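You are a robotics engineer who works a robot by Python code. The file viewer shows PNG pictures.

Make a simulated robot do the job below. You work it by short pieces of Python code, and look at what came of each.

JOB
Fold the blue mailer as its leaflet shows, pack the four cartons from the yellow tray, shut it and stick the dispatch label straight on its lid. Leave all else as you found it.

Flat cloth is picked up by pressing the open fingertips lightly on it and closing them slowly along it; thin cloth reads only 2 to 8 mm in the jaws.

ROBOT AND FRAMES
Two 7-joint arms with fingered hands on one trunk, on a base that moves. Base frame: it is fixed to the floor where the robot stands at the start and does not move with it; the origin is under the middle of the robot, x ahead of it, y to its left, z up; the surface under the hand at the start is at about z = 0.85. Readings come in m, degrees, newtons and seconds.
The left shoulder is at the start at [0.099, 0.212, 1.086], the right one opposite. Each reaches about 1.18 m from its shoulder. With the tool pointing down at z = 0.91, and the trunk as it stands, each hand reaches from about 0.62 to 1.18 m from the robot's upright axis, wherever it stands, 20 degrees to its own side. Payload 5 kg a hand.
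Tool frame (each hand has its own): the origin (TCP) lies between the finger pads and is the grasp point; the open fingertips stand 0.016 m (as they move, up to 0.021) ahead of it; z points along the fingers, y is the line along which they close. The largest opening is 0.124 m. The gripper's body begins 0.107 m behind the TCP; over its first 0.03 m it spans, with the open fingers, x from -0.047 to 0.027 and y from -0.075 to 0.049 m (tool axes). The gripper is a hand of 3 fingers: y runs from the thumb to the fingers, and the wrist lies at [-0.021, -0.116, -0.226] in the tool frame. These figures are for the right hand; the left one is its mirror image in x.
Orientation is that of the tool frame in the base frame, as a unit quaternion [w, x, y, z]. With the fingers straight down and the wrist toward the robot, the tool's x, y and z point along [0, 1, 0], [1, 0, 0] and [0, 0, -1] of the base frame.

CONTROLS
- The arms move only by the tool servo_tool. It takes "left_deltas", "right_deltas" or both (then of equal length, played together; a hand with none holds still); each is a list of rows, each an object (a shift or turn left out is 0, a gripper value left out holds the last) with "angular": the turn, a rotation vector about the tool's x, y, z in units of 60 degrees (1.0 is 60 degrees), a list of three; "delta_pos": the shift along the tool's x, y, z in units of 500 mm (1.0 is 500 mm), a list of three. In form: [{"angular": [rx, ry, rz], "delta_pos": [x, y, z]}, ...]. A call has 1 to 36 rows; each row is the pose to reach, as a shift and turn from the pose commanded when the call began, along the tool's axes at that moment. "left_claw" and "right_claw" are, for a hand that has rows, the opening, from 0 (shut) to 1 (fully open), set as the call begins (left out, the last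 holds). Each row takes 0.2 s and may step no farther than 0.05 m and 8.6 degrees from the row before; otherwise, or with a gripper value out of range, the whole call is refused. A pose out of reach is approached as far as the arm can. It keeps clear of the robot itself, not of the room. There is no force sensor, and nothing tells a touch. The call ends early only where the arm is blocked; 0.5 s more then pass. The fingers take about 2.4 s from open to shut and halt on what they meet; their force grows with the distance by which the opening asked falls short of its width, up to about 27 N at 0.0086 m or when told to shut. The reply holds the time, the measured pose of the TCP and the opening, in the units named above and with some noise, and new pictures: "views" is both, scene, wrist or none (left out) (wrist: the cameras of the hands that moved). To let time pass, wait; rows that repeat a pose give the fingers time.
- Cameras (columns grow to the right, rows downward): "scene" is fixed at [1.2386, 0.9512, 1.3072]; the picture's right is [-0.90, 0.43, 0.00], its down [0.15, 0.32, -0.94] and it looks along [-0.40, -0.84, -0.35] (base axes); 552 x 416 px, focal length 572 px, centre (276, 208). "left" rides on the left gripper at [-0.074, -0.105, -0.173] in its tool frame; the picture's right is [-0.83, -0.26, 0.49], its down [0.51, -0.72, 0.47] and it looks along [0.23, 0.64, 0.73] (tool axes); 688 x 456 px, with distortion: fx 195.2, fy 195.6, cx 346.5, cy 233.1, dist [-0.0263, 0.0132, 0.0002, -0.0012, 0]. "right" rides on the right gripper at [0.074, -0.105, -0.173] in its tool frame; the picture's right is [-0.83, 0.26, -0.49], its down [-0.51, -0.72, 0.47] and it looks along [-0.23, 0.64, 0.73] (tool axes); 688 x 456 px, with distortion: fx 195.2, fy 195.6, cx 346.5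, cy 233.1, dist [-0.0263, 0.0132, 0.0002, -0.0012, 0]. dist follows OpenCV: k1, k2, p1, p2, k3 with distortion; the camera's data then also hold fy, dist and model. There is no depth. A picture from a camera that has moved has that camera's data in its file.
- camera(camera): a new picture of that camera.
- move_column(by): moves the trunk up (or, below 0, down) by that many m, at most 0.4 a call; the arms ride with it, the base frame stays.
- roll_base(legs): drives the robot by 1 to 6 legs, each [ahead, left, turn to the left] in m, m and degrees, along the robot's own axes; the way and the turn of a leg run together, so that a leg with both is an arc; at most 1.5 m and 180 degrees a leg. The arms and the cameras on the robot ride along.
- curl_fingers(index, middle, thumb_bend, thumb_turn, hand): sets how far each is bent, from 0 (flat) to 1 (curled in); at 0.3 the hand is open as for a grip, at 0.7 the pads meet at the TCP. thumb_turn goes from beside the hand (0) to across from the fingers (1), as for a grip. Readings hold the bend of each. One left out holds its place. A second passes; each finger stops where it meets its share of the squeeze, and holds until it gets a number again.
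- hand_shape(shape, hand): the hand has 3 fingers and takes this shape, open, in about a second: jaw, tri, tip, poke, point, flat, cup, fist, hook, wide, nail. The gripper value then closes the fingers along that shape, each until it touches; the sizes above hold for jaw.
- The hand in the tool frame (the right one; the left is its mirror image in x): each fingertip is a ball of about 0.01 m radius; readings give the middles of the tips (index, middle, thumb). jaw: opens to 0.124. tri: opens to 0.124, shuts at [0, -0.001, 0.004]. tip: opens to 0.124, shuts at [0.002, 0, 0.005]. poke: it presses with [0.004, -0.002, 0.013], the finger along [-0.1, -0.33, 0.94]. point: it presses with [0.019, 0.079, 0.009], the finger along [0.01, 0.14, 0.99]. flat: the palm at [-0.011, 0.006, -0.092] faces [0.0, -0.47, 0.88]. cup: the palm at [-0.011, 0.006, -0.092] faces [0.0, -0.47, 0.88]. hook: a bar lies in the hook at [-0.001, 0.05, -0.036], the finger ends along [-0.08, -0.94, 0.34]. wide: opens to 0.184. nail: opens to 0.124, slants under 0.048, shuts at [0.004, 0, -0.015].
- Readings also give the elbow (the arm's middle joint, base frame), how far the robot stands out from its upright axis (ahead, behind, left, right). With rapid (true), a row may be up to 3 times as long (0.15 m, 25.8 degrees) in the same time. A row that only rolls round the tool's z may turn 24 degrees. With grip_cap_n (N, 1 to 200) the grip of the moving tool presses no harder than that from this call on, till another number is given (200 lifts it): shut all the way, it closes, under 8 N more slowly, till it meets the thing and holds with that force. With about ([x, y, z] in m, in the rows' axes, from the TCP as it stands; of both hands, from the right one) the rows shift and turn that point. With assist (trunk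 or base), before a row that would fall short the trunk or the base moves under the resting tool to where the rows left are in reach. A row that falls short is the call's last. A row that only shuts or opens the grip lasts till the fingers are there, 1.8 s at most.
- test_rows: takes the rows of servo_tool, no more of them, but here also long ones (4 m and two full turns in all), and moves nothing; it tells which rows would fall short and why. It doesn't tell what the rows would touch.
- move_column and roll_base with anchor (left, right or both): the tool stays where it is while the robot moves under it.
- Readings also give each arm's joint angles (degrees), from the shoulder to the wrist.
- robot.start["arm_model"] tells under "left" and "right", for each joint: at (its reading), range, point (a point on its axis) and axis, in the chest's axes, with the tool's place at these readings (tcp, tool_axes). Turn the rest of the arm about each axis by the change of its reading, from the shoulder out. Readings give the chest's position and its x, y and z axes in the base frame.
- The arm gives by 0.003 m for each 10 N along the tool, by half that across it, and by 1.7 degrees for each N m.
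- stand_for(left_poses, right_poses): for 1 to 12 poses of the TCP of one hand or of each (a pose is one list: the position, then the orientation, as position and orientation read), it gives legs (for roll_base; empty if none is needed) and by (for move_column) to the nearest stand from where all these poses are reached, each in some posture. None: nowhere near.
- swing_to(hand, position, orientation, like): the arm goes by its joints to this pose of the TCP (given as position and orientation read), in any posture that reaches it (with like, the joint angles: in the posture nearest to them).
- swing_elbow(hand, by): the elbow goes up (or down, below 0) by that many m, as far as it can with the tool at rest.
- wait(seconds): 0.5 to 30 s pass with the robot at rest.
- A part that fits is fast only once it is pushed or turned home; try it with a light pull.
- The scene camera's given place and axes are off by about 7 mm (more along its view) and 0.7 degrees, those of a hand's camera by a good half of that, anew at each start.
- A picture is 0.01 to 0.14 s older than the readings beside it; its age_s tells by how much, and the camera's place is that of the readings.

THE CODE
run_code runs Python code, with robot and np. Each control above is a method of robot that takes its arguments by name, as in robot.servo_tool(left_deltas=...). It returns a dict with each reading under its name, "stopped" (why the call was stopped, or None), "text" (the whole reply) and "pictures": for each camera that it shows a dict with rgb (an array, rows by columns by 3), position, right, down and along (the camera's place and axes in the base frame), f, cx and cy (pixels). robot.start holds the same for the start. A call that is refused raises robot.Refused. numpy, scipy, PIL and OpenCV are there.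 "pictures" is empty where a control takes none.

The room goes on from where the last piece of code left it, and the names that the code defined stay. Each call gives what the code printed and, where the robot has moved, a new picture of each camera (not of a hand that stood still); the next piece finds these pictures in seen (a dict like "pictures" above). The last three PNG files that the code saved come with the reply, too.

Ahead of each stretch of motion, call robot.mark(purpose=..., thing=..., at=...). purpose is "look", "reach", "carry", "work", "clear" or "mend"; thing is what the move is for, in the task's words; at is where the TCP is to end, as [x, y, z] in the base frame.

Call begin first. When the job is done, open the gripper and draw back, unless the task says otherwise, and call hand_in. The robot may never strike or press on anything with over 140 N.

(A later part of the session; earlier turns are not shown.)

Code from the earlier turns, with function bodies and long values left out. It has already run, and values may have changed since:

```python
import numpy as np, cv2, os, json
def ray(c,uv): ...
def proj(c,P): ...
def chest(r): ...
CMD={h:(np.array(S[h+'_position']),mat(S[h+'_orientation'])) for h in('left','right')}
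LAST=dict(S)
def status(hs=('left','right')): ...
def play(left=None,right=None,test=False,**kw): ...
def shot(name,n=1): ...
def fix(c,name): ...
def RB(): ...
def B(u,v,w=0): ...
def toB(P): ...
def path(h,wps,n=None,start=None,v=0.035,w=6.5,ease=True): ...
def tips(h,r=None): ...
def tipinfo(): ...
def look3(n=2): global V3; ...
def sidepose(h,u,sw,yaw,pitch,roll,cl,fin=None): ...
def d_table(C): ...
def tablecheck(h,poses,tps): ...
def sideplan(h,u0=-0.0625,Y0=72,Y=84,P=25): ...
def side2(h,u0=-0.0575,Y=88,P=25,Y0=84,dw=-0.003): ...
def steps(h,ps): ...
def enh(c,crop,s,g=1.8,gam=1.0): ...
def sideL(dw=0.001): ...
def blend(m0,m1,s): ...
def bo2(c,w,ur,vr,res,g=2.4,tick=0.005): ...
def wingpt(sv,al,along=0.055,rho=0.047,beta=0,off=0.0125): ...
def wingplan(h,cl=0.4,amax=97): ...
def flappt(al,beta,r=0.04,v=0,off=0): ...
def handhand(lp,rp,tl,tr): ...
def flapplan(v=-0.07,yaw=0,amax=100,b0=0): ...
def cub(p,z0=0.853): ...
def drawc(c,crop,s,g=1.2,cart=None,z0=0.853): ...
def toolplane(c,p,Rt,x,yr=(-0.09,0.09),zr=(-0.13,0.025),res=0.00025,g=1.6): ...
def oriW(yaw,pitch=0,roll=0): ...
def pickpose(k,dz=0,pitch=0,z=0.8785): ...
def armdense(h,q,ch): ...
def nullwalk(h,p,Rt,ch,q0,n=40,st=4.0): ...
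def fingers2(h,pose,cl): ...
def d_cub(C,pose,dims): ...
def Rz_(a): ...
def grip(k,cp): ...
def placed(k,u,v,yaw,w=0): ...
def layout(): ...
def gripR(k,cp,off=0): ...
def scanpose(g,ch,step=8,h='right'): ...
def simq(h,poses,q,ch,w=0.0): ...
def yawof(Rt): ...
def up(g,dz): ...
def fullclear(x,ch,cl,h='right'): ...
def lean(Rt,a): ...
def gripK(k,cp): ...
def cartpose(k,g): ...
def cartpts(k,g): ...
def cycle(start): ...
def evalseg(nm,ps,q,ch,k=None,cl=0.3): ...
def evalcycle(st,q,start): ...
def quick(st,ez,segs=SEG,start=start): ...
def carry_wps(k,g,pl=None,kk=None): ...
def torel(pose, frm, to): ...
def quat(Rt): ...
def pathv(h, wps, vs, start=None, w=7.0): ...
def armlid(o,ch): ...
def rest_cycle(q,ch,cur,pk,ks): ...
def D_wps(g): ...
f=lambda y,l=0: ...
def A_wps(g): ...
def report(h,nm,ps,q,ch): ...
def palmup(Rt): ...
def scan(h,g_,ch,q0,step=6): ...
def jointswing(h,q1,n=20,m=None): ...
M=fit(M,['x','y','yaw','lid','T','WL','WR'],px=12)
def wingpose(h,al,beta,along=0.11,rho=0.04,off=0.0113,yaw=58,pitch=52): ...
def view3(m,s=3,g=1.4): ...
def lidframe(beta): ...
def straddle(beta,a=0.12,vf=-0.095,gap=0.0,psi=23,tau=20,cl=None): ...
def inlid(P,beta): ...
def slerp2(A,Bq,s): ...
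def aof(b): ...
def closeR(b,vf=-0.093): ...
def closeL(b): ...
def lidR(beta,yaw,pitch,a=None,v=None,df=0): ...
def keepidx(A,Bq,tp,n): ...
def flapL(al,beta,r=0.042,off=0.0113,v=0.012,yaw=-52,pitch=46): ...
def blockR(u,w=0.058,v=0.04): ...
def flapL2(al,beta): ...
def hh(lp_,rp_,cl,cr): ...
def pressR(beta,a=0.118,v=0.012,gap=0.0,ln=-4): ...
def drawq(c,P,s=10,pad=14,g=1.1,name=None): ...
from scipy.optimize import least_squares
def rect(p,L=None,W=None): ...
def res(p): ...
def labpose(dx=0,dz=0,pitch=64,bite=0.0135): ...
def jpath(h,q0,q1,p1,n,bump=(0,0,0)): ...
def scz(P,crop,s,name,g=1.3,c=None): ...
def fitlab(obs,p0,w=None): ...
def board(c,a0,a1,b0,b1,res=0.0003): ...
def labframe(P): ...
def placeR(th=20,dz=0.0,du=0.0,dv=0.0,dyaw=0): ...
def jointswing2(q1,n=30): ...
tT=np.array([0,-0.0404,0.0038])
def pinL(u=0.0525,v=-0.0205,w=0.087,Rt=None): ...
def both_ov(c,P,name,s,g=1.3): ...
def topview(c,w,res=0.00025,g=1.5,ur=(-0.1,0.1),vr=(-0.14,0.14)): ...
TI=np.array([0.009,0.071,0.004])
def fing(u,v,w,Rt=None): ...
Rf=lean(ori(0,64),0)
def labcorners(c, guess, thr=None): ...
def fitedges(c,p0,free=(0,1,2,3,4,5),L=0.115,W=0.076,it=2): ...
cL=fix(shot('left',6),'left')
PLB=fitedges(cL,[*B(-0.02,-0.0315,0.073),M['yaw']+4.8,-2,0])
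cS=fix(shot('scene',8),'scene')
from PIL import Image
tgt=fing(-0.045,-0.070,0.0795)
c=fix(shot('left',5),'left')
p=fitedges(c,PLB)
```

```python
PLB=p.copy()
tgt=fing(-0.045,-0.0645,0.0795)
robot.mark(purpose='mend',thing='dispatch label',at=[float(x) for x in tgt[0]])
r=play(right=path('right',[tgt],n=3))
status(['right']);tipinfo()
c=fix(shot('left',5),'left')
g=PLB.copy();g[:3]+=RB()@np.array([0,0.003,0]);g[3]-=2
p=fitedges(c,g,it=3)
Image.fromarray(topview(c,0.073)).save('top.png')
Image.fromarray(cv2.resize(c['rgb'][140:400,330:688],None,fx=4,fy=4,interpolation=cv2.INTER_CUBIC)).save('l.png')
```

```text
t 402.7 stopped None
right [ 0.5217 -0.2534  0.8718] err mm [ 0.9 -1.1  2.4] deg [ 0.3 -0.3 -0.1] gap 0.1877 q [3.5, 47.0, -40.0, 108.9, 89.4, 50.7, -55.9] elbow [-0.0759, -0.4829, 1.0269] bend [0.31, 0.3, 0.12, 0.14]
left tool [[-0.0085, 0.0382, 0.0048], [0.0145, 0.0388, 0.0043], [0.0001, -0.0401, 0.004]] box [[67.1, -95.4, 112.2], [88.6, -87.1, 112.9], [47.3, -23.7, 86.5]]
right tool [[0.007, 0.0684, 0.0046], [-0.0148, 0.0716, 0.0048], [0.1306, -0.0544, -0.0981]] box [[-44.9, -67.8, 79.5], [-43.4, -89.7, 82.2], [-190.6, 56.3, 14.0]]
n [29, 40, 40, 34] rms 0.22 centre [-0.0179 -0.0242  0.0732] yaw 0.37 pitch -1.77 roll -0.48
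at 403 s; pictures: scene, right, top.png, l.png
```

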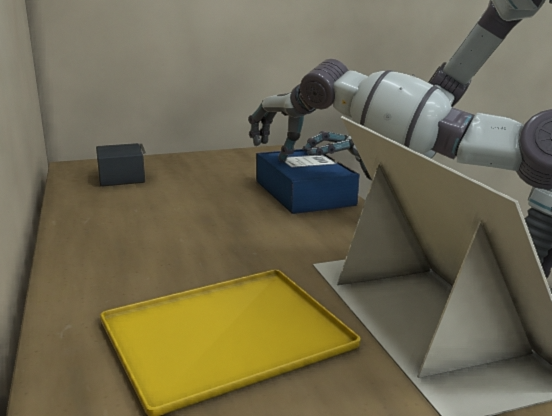

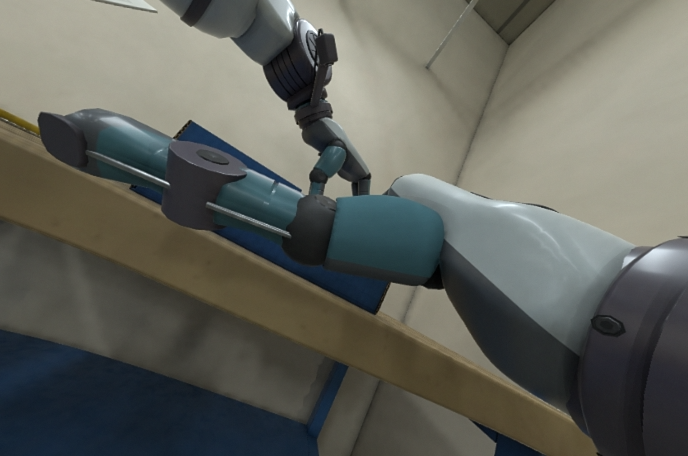

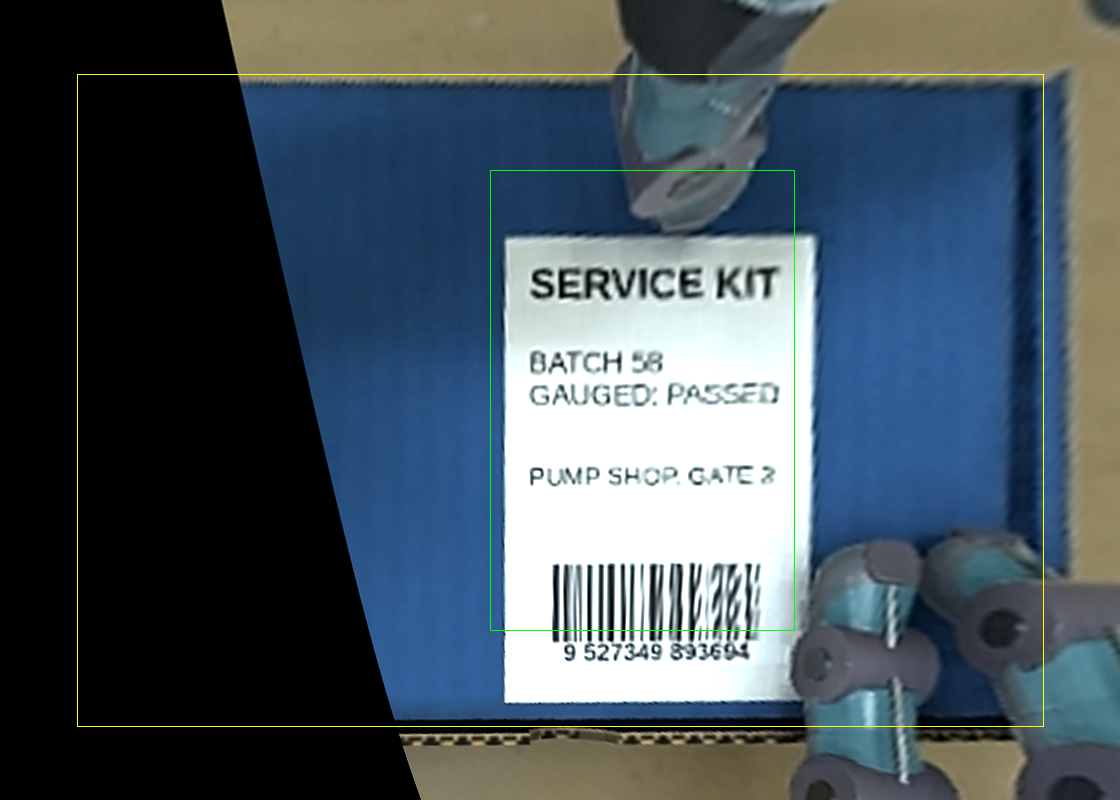

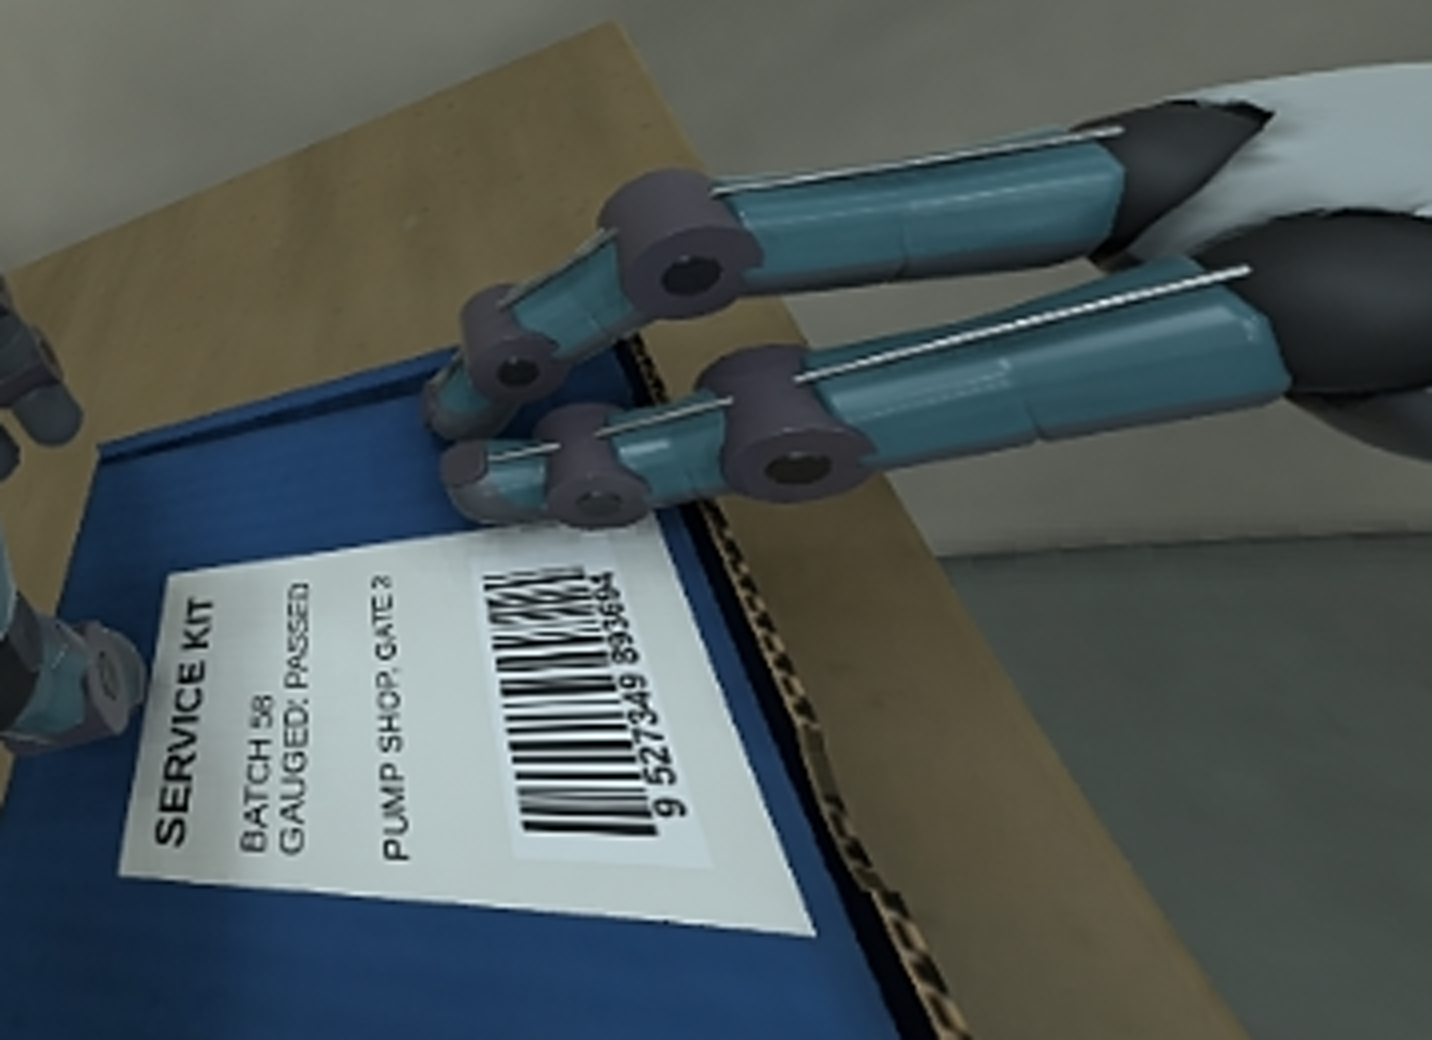

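```python
PLB=p.copy()
print(TI, Rf, RB())
```

```text
[0.009 0.071 0.004] [[ 0.09237059  0.43649698  0.89495143]
 [ 0.9957247  -0.0404926  -0.08302213]
 [ 0.          0.89879405 -0.43837115]] [[ 0.9957247   0.09237059  0.        ]
 [-0.09237059  0.9957247  -0.        ]
 [-0.          0.          1.        ]]
at 403 s; pictures: none, as the robot has not moved
```

```python
print(toB(CMD['left'][0]+CMD['left'][1]@tT), tT)
lc=toB(CMD['left'][0]+CMD['left'][1]@tT)
wr=[fing(-0.045,-0.0660,0.088),fing(-0.041,-0.052,0.094),fing(-0.035,-0.030,0.093),fing(-0.034,-0.0235,0.089)]
pr=path('right',wr,n=7)
pl=path('left',[pinL(lc[0],lc[1],0.092),pinL(lc[0]+0.002,lc[1],0.102)],n=7)
q=np.array(LAST['right_joint angles'])
o=report('right','over',pr,q,chest(LAST))
hh(pl,pr,0.47,1.0)
robot.mark(purpose='mend',thing='dispatch label',at=[float(x) for x in pr[-1][0]])
r=play(left=pl,right=pr)
status();tipinfo()
c=fix(shot('left',5),'left')
p=fitedges(c,PLB,it=3)
Image.fromarray(topview(c,0.073)).save('top.png')
Image.fromarray(cv2.resize(c['rgb'][140:400,330:688],None,fx=4,fy=4,interpolation=cv2.INTER_CUBIC)).save('l.png')
```

```text
[ 0.048  -0.0225  0.0825] [ 0.     -0.0404  0.0038]
  right over 7 mg 33 err 0.0 easel 0.381 wall 0.221 table 0.042 [  5.  43. -41. 110.  92.  49. -62.] [-0.06 -0.46  1.  ] dq 2.0
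hh [(0.082, 21, 9), (0.08, 21, 9), (0.074, 21, 9), (0.068, 22, 9), (0.063, 22, 9), (0.062, 22, 9), (0.063, 22, 9)]
t 405.2 stopped None
left [ 0.6661 -0.2483  0.9715] err mm [0.9 0.3 0.1] deg [-0.2  0.1  0.1] gap 0.0576 q [54.8, 9.7, -51.0, 83.2, 58.9, -51.2, -20.9] elbow [0.3755, 0.2849, 1.0488] bend [0.51, 0.51, 0.51, 1.0]
right [ 0.5346 -0.2115  0.8794] err mm [-1.   1.   0.5] deg [-0.1 -0.2  0. ] gap 0.1862 q [5.1, 42.7, -40.5, 109.9, 91.2, 49.0, -62.2] elbow [-0.0616, -0.457, 1.0029] bend [0.33, 0.3, 0.12, 0.14]
left tool [[-0.0085, 0.0382, 0.0048], [0.0145, 0.0388, 0.0043], [0.0004, -0.0414, 0.004]] box [[70.8, -94.0, 128.2], [92.3, -85.7, 128.8], [50.8, -21.2, 101.5]]
right tool [[0.0071, 0.0634, 0.0072], [-0.0148, 0.0716, 0.0048], [0.1306, -0.0544, -0.0981]] box [[-35.7, -24.4, 81.3], [-34.3, -46.3, 89.8], [-181.8, 99.0, 21.0]]
n [40, 40, 18, 20] rms 0.08 centre [-0.0171 -0.0235  0.0743] yaw 0.21 pitch -0.59 roll -0.43
at 405 s; pictures: scene, right, left, top.png, l.png
```

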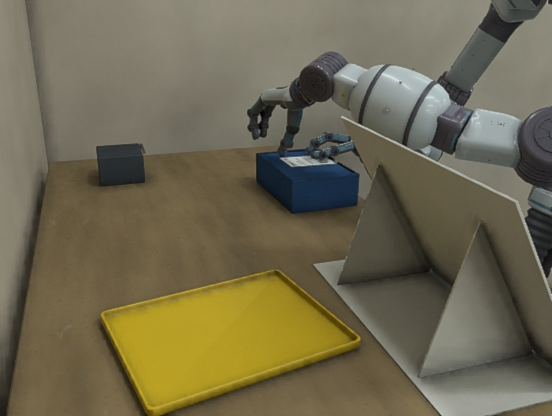

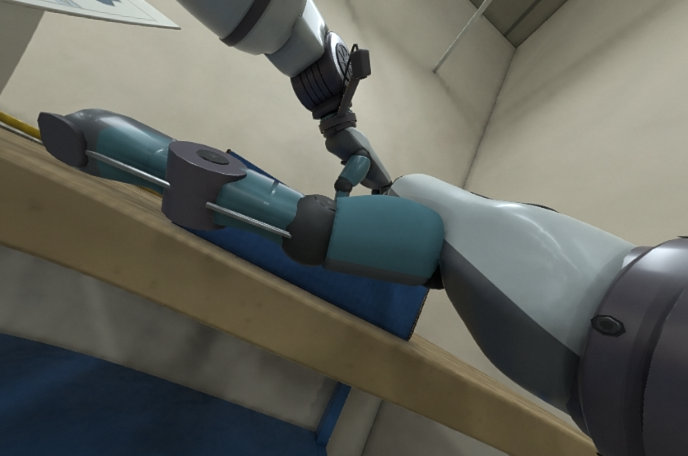

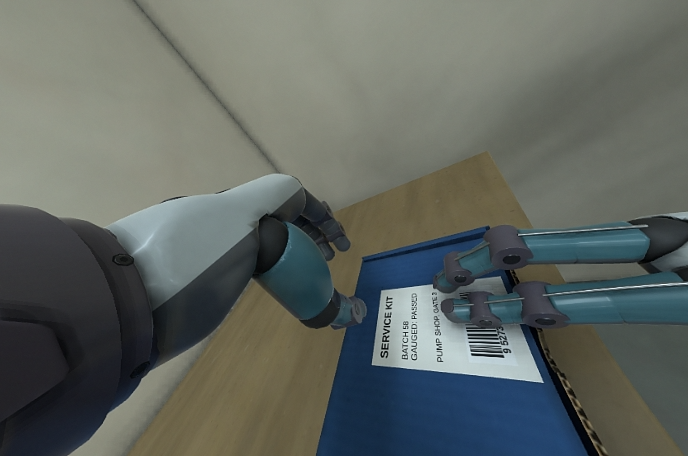

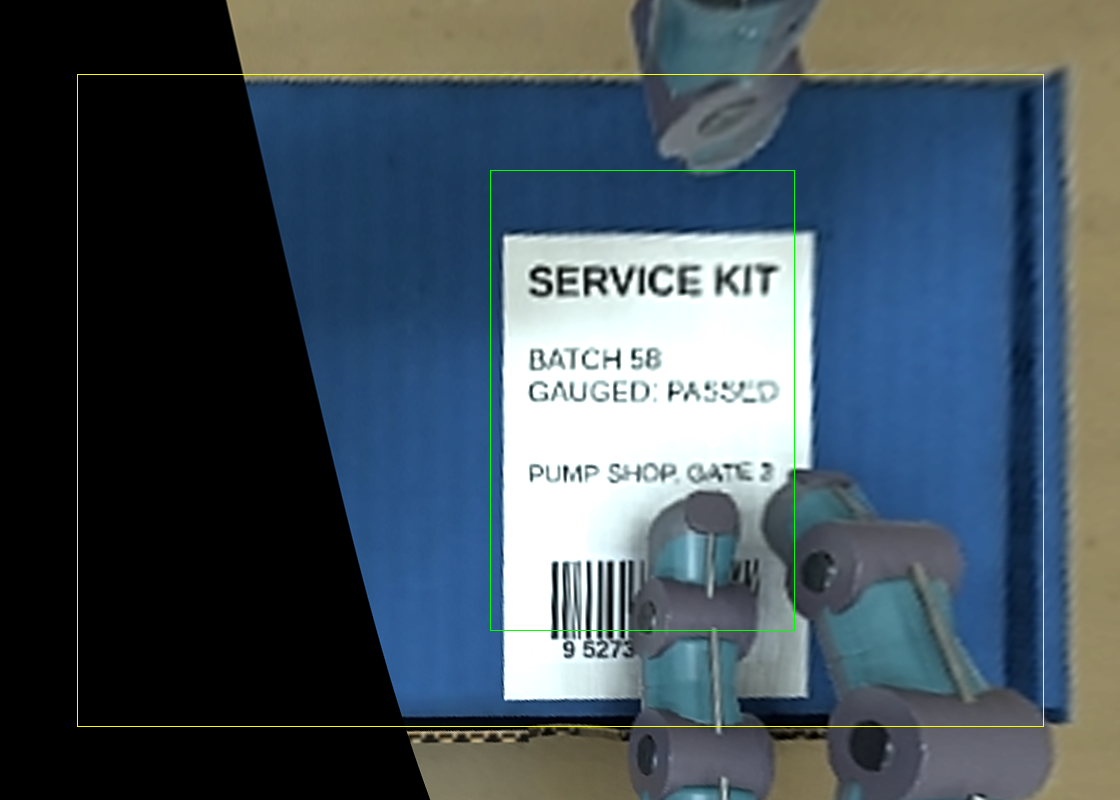

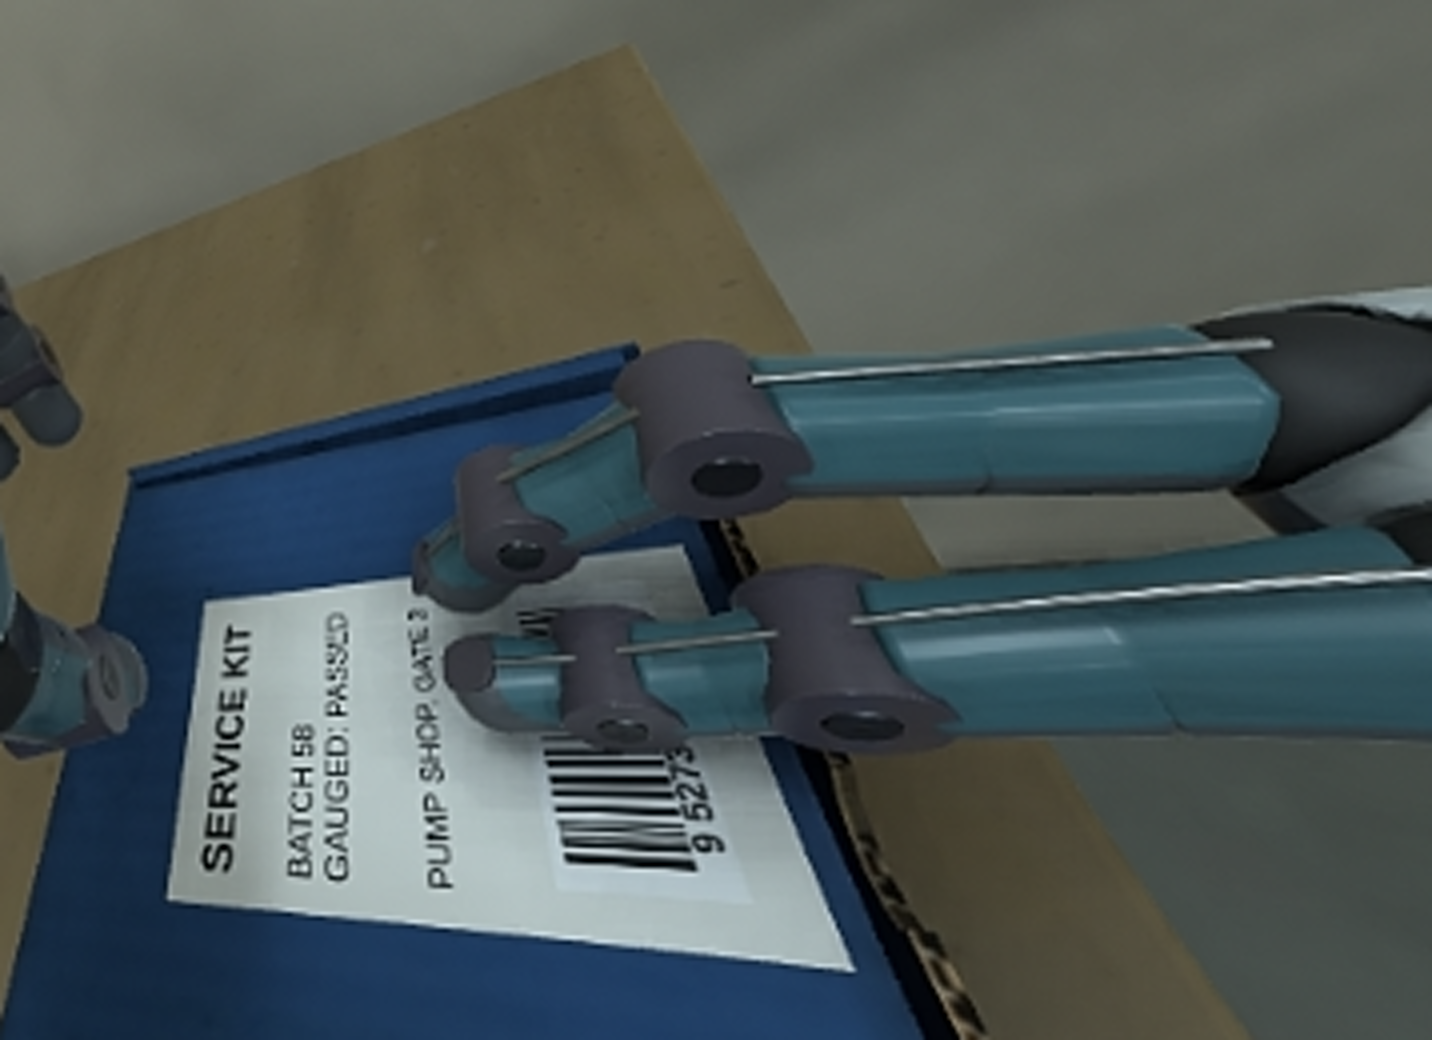

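```python
PLB=p.copy()
pr=path('right',[fing(-0.027,-0.0235,0.0885)],n=4)
robot.mark(purpose='mend',thing='dispatch label',at=[float(x) for x in pr[-1][0]])
r=play(right=pr)
status(['right']);tipinfo()
c=fix(shot('left',5),'left')
Image.fromarray(topview(c,0.074)).save('top.png')
Image.fromarray(cv2.resize(c['rgb'][140:400,330:688],None,fx=4,fy=4,interpolation=cv2.INTER_CUBIC)).save('l.png')
p=fitedges(c,PLB,it=4)
```

```text
t 406.4 stopped None
right [ 0.5436 -0.2134  0.8783] err mm [ 1.1 -0.2 -0.1] deg [-0.1 -0.2  0. ] gap 0.1862 q [6.1, 42.7, -41.1, 109.1, 91.5, 49.1, -61.9] elbow [-0.0567, -0.459, 0.9999] bend [0.33, 0.3, 0.12, 0.14]
left tool [[-0.0085, 0.0382, 0.0048], [0.0145, 0.0388, 0.0043], [0.0004, -0.0414, 0.004]] box [[70.7, -94.0, 128.0], [92.2, -85.8, 128.6], [50.7, -21.2, 101.3]]
right tool [[0.0071, 0.0634, 0.0072], [-0.0148, 0.0716, 0.0048], [0.1306, -0.0544, -0.0981]] box [[-26.6, -25.5, 80.2], [-25.2, -47.4, 88.7], [-172.7, 97.9, 19.9]]
n [40, 40, 16, 20] rms 0.09 centre [-0.0165 -0.0231  0.074 ] yaw 0.24 pitch -0.98 roll -0.40
at 406 s; pictures: scene, right, top.png, l.png
```

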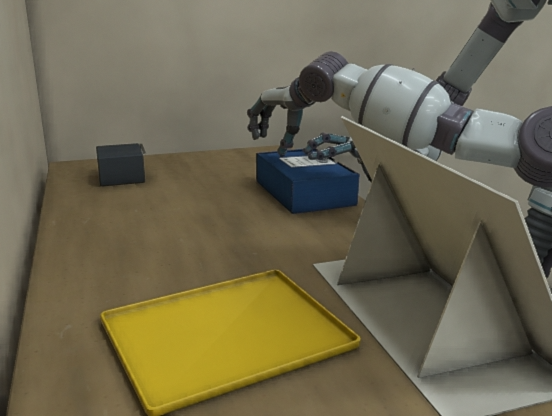

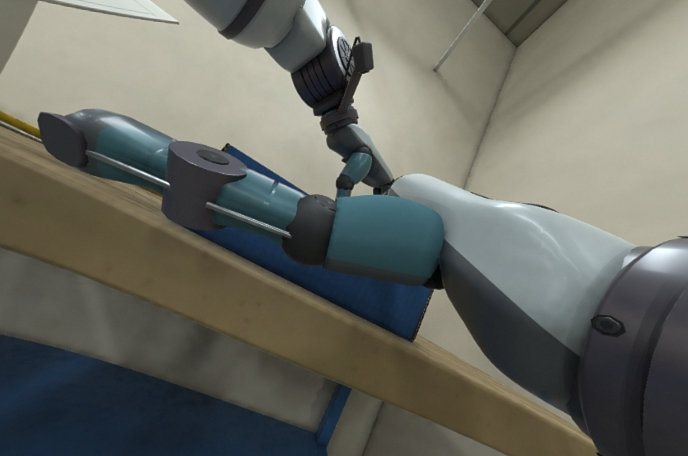

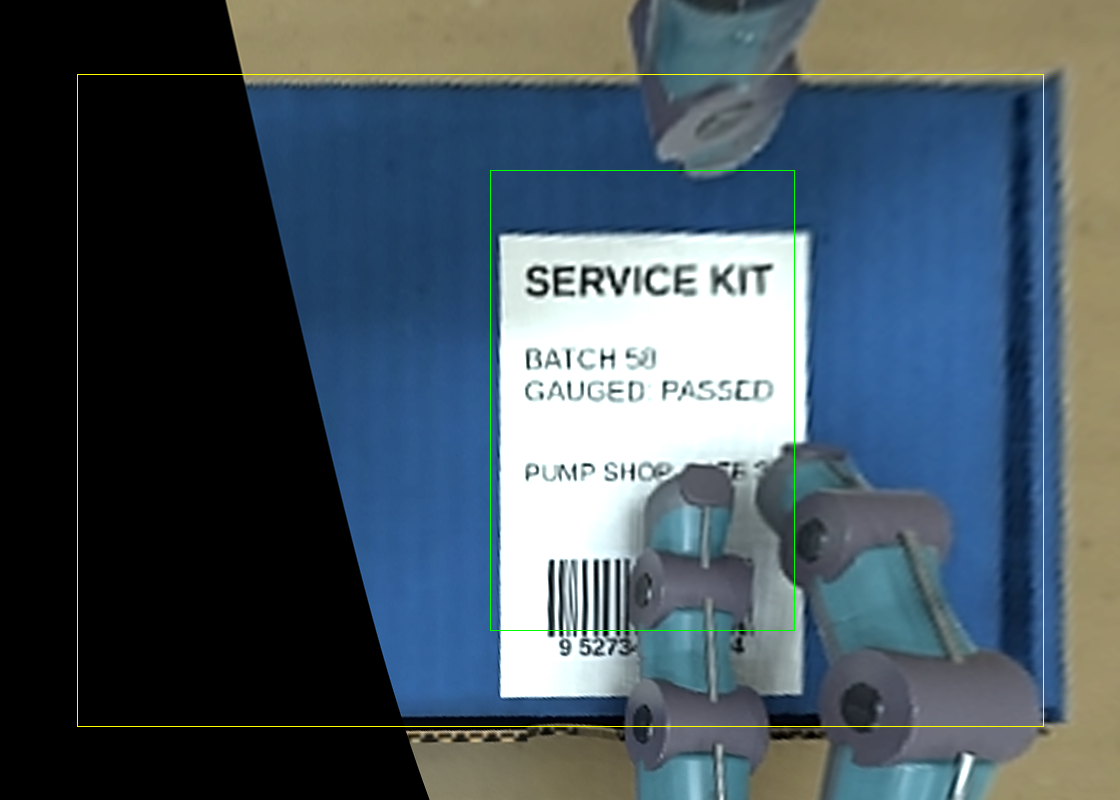

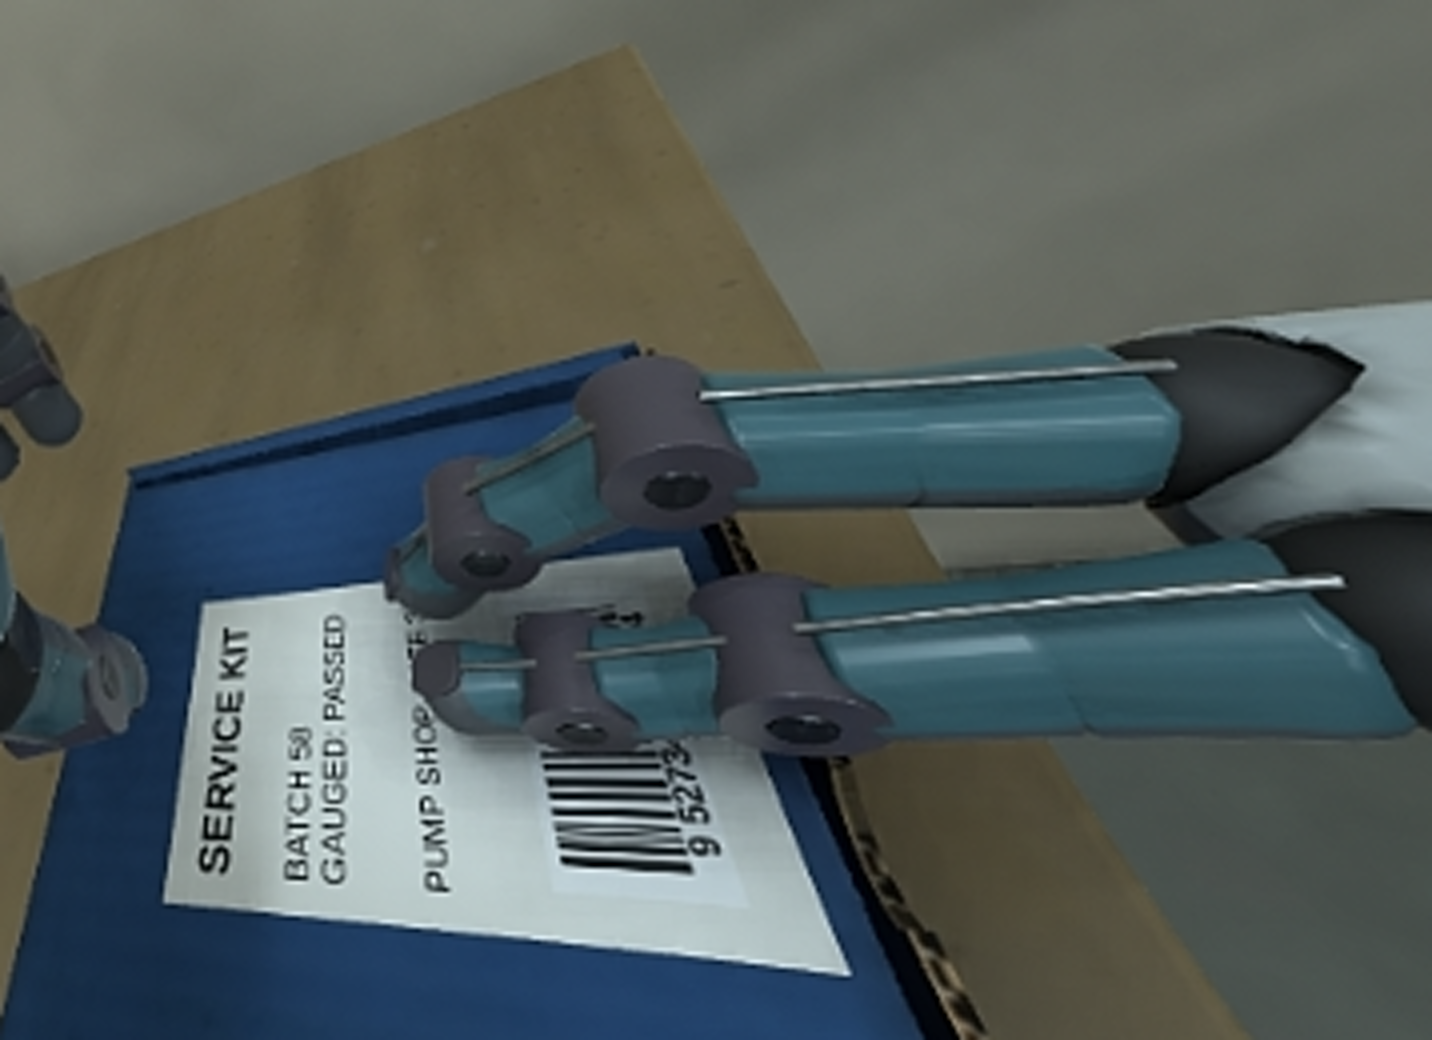

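```python
PLB=p.copy()
pr=path('right',[fing(-0.0265,-0.0235,0.0865),fing(-0.020,-0.0235,0.0865)],n=5)
robot.mark(purpose='mend',thing='dispatch label',at=[float(x) for x in pr[-1][0]])
r=play(right=pr)
status(['right']);tipinfo()
c=fix(shot('left',5),'left')
Image.fromarray(topview(c,0.074)).save('top.png')
Image.fromarray(cv2.resize(c['rgb'][140:400,330:688],None,fx=4,fy=4,interpolation=cv2.INTER_CUBIC)).save('l.png')
p=fitedges(c,PLB,it=4)
```

```text
t 407.7 stopped None
right [ 0.5485 -0.2127  0.8762] err mm [-1.   1.1 -0.2] deg [-0.  -0.4  0.2] gap 0.1861 q [6.8, 42.2, -41.1, 108.2, 91.2, 48.7, -61.4] elbow [-0.0501, -0.4548, 0.9975] bend [0.33, 0.3, 0.12, 0.14]
left tool [[-0.0085, 0.0382, 0.0048], [0.0145, 0.0388, 0.0043], [0.0004, -0.0414, 0.004]] box [[70.4, -94.0, 127.8], [91.9, -85.7, 128.4], [50.4, -21.1, 101.3]]
right tool [[0.0071, 0.0634, 0.0072], [-0.0148, 0.0716, 0.0048], [0.1306, -0.0544, -0.0981]] box [[-22.0, -24.3, 78.3], [-20.5, -46.2, 86.7], [-168.3, 98.6, 17.5]]
n [40, 40, 16, 15] rms 0.09 centre [-0.0164 -0.0228  0.0744] yaw 0.17 pitch -0.53 roll -0.38
at 408 s; pictures: scene, right, top.png, l.png
```

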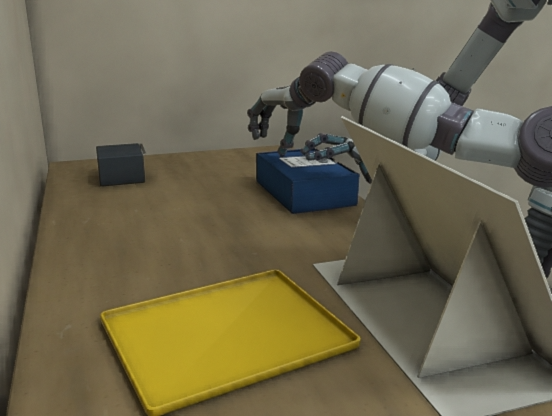

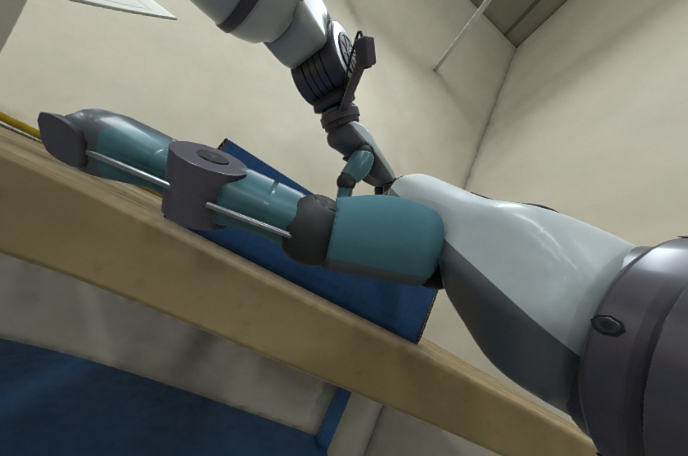

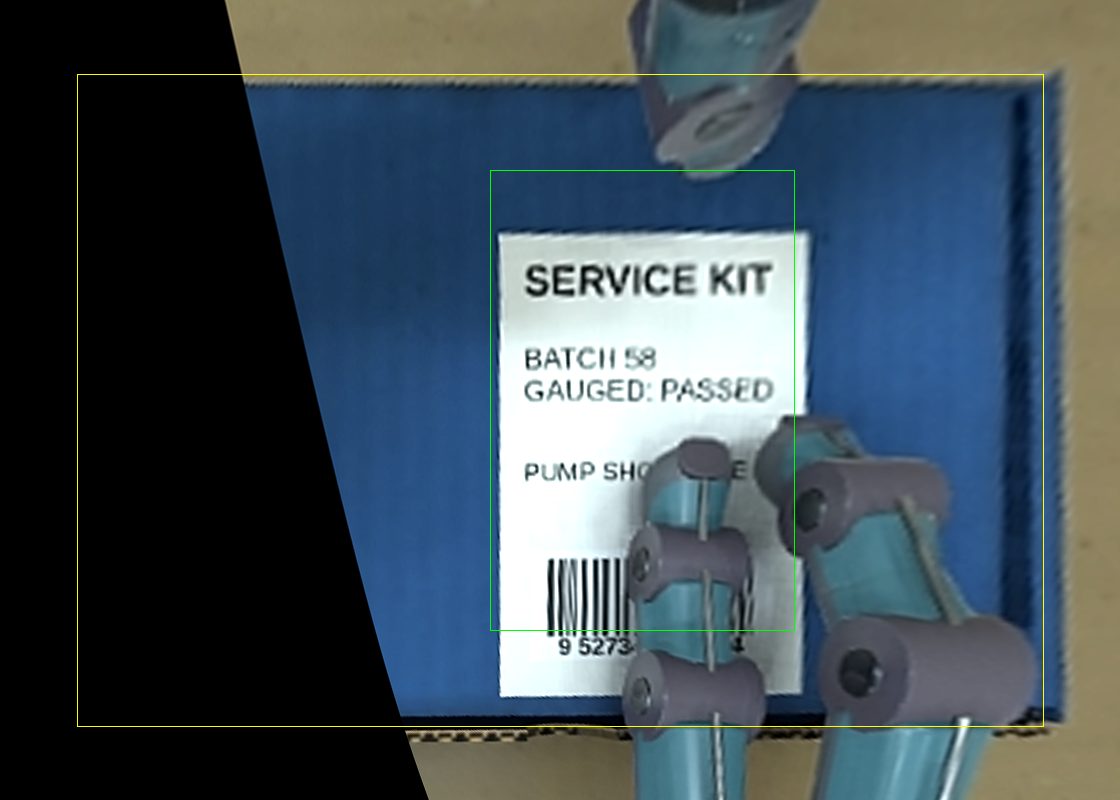

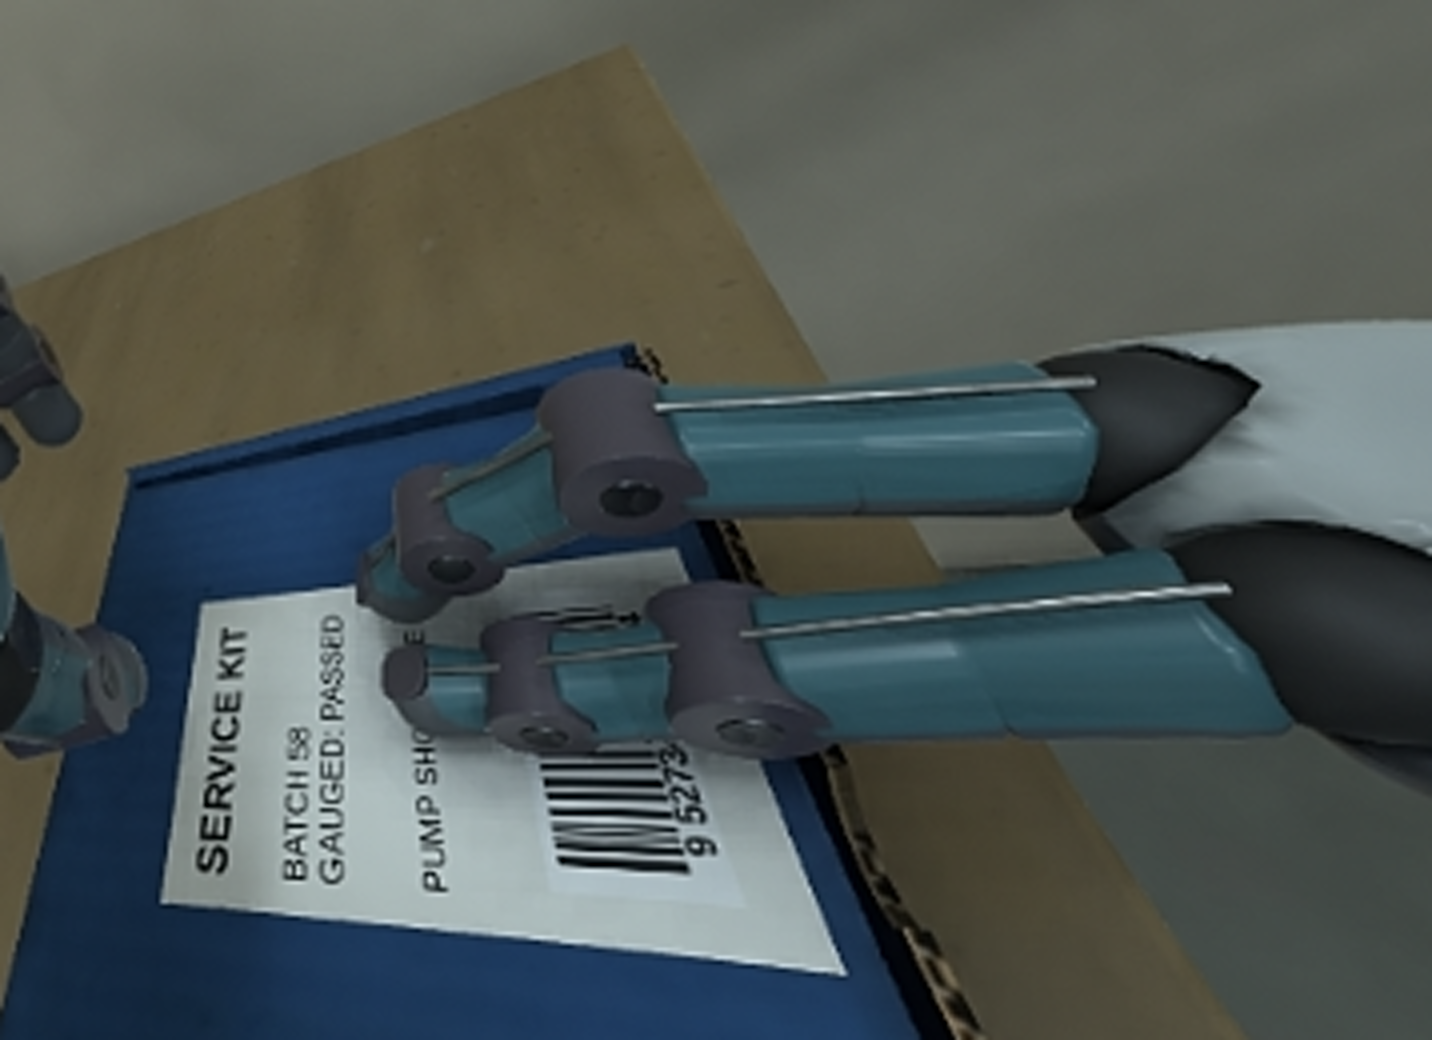

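```python
PLB=p.copy()
c=fix(shot('left',10),'left')
print('cam',toB(c['position']))
x0,y0,s=395,265,10
im=cv2.resize(enh(c['rgb'])[y0:y0+90,x0:x0+130] if False else np.clip(c['rgb'][y0:y0+90,x0:x0+130]*1.4,0,255).astype(np.uint8),None,fx=s,fy=s,interpolation=cv2.INTER_CUBIC)
T=tips('right')
for t in T[:2]:
    d=t-c['position'];d/=np.linalg.norm(d);a=np.cross(d,[0,0,1]);a/=np.linalg.norm(a);b=np.cross(d,a)
    th=np.linspace(0,2*np.pi,60)
    P=t+0.01*(np.cos(th)[:,None]*a+np.sin(th)[:,None]*b)
    uv=(proj(c,P)-[x0,y0])*s
    cv2.polylines(im,[uv.astype(np.int32)],True,(255,0,0),1)
    uv=(proj(c,t[None])[0]-[x0,y0])*s;cv2.circle(im,tuple(int(k) for k in uv),3,(255,0,0),-1)
Image.fromarray(im).save('l.png')
sc=fix(shot('scene',10),'scene')
x0,y0,s=270,125,12
im=cv2.resize(np.clip(sc['rgb'][y0:y0+60,x0:x0+110]*1.4,0,255).astype(np.uint8),None,fx=s,fy=s,interpolation=cv2.INTER_CUBIC)
for t in list(T[:2])+[tips('left')[2]]:
    uv=(proj(sc,t[None])[0]-[x0,y0])*s;cv2.circle(im,tuple(int(k) for k in uv),2,(255,0,0),-1);cv2.circle(im,tuple(int(k) for k in uv),int(0.01/np.linalg.norm(t-sc['position'])*572*s),(255,0,0),1)
uv=(proj(sc,rect(PLB,0.115,0.076))-[x0,y0])*s;cv2.polylines(im,[uv.astype(np.int32)],True,(0,255,0),1)
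Image.fromarray(im).save('s.png')
```

```text
cam [-0.06646303  0.06335657  0.2502721 ]
at 408 s; pictures: l.png, s.png
```

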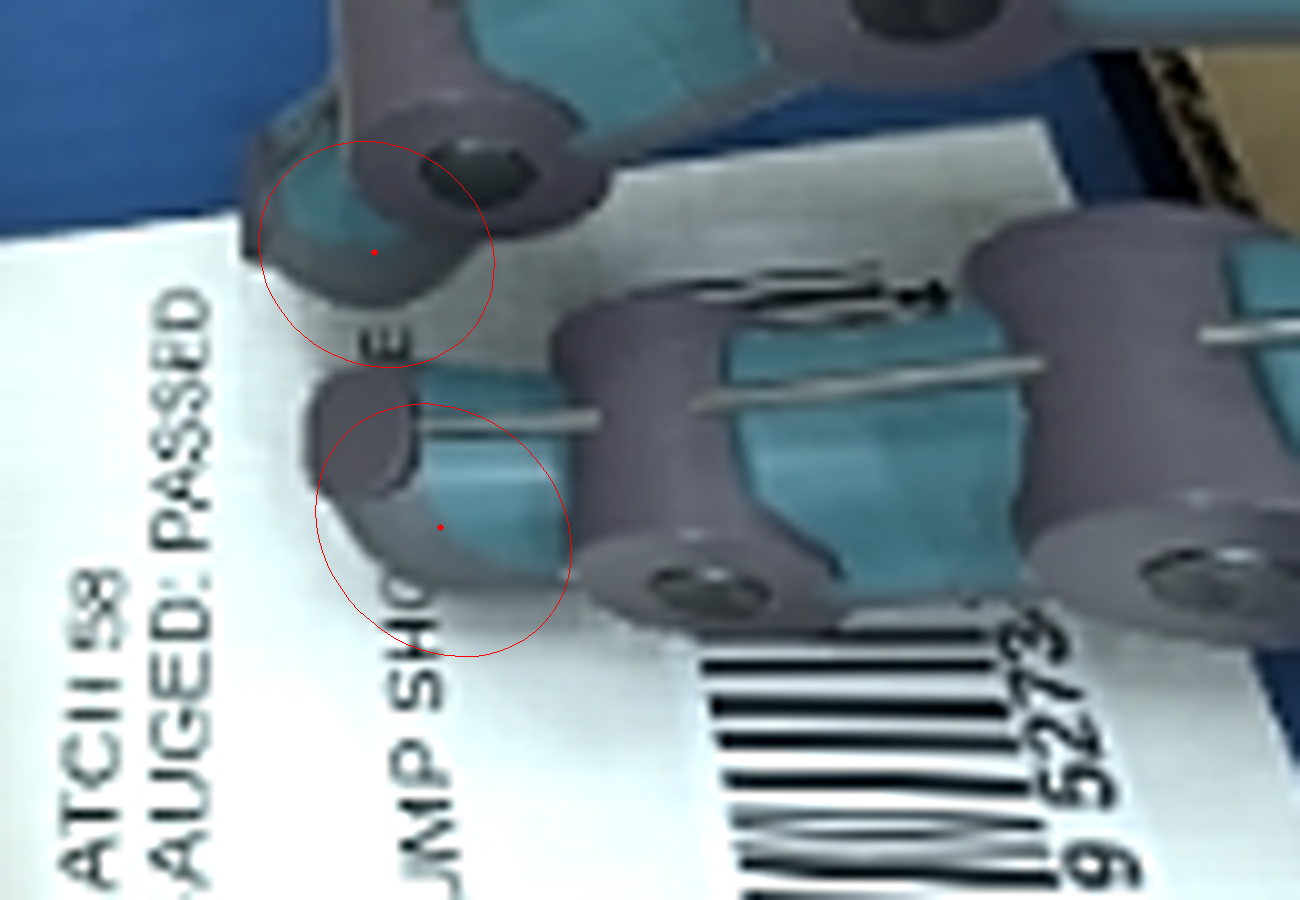

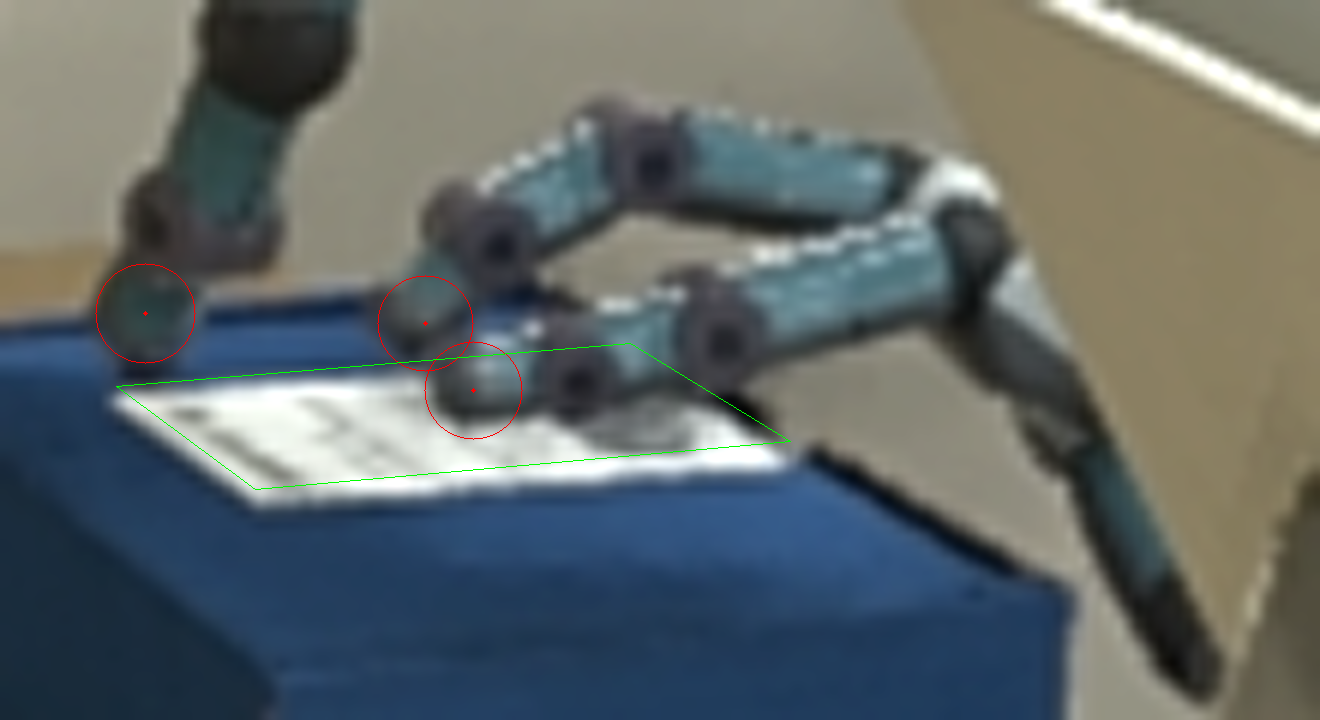

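```python
pr=path('right',[fing(-0.0198,-0.0235,0.084),fing(-0.014,-0.0235,0.084)],n=5)
robot.mark(purpose='mend',thing='dispatch label',at=[float(x) for x in pr[-1][0]])
r=play(right=pr)
status(['right']);tipinfo()
def chk():
    global p,c,sc
    c=fix(shot('left',5),'left')
    Image.fromarray(topview(c,0.074)).save('top.png')
    p=fitedges(c,PLB,it=4)
    sc=fix(shot('scene',10),'scene')
    x0,y0,s=245,115,9
    im=cv2.resize(np.clip(sc['rgb'][y0:y0+100,x0:x0+140]*1.4,0,255).astype(np.uint8),None,fx=s,fy=s,interpolation=cv2.INTER_CUBIC)
    Image.fromarray(im).save('s.png')
chk()
```

```text
t 409.0 stopped None
right [ 0.5545 -0.2138  0.8762] err mm [-1.   0.6  2.3] deg [ 0.1 -0.8  0.1] gap 0.1863 q [7.5, 41.8, -41.2, 107.4, 90.8, 48.5, -60.8] elbow [-0.0474, -0.4529, 0.9964] bend [0.33, 0.3, 0.12, 0.14]
left tool [[-0.0085, 0.0382, 0.0048], [0.0145, 0.0388, 0.0043], [0.0004, -0.0414, 0.004]] box [[70.3, -94.0, 128.0], [91.8, -85.7, 128.6], [50.3, -21.1, 101.3]]
right tool [[0.0061, 0.0629, 0.0058], [-0.0148, 0.0716, 0.0048], [0.1306, -0.0544, -0.0981]] box [[-17.7, -26.0, 78.7], [-14.9, -46.9, 86.9], [-161.9, 98.4, 17.1]]
n [40, 40, 17, 12] rms 0.09 centre [-0.0164 -0.0229  0.0744] yaw 0.21 pitch -0.54 roll -0.35
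at 409 s; pictures: scene, right, top.png, s.png
```

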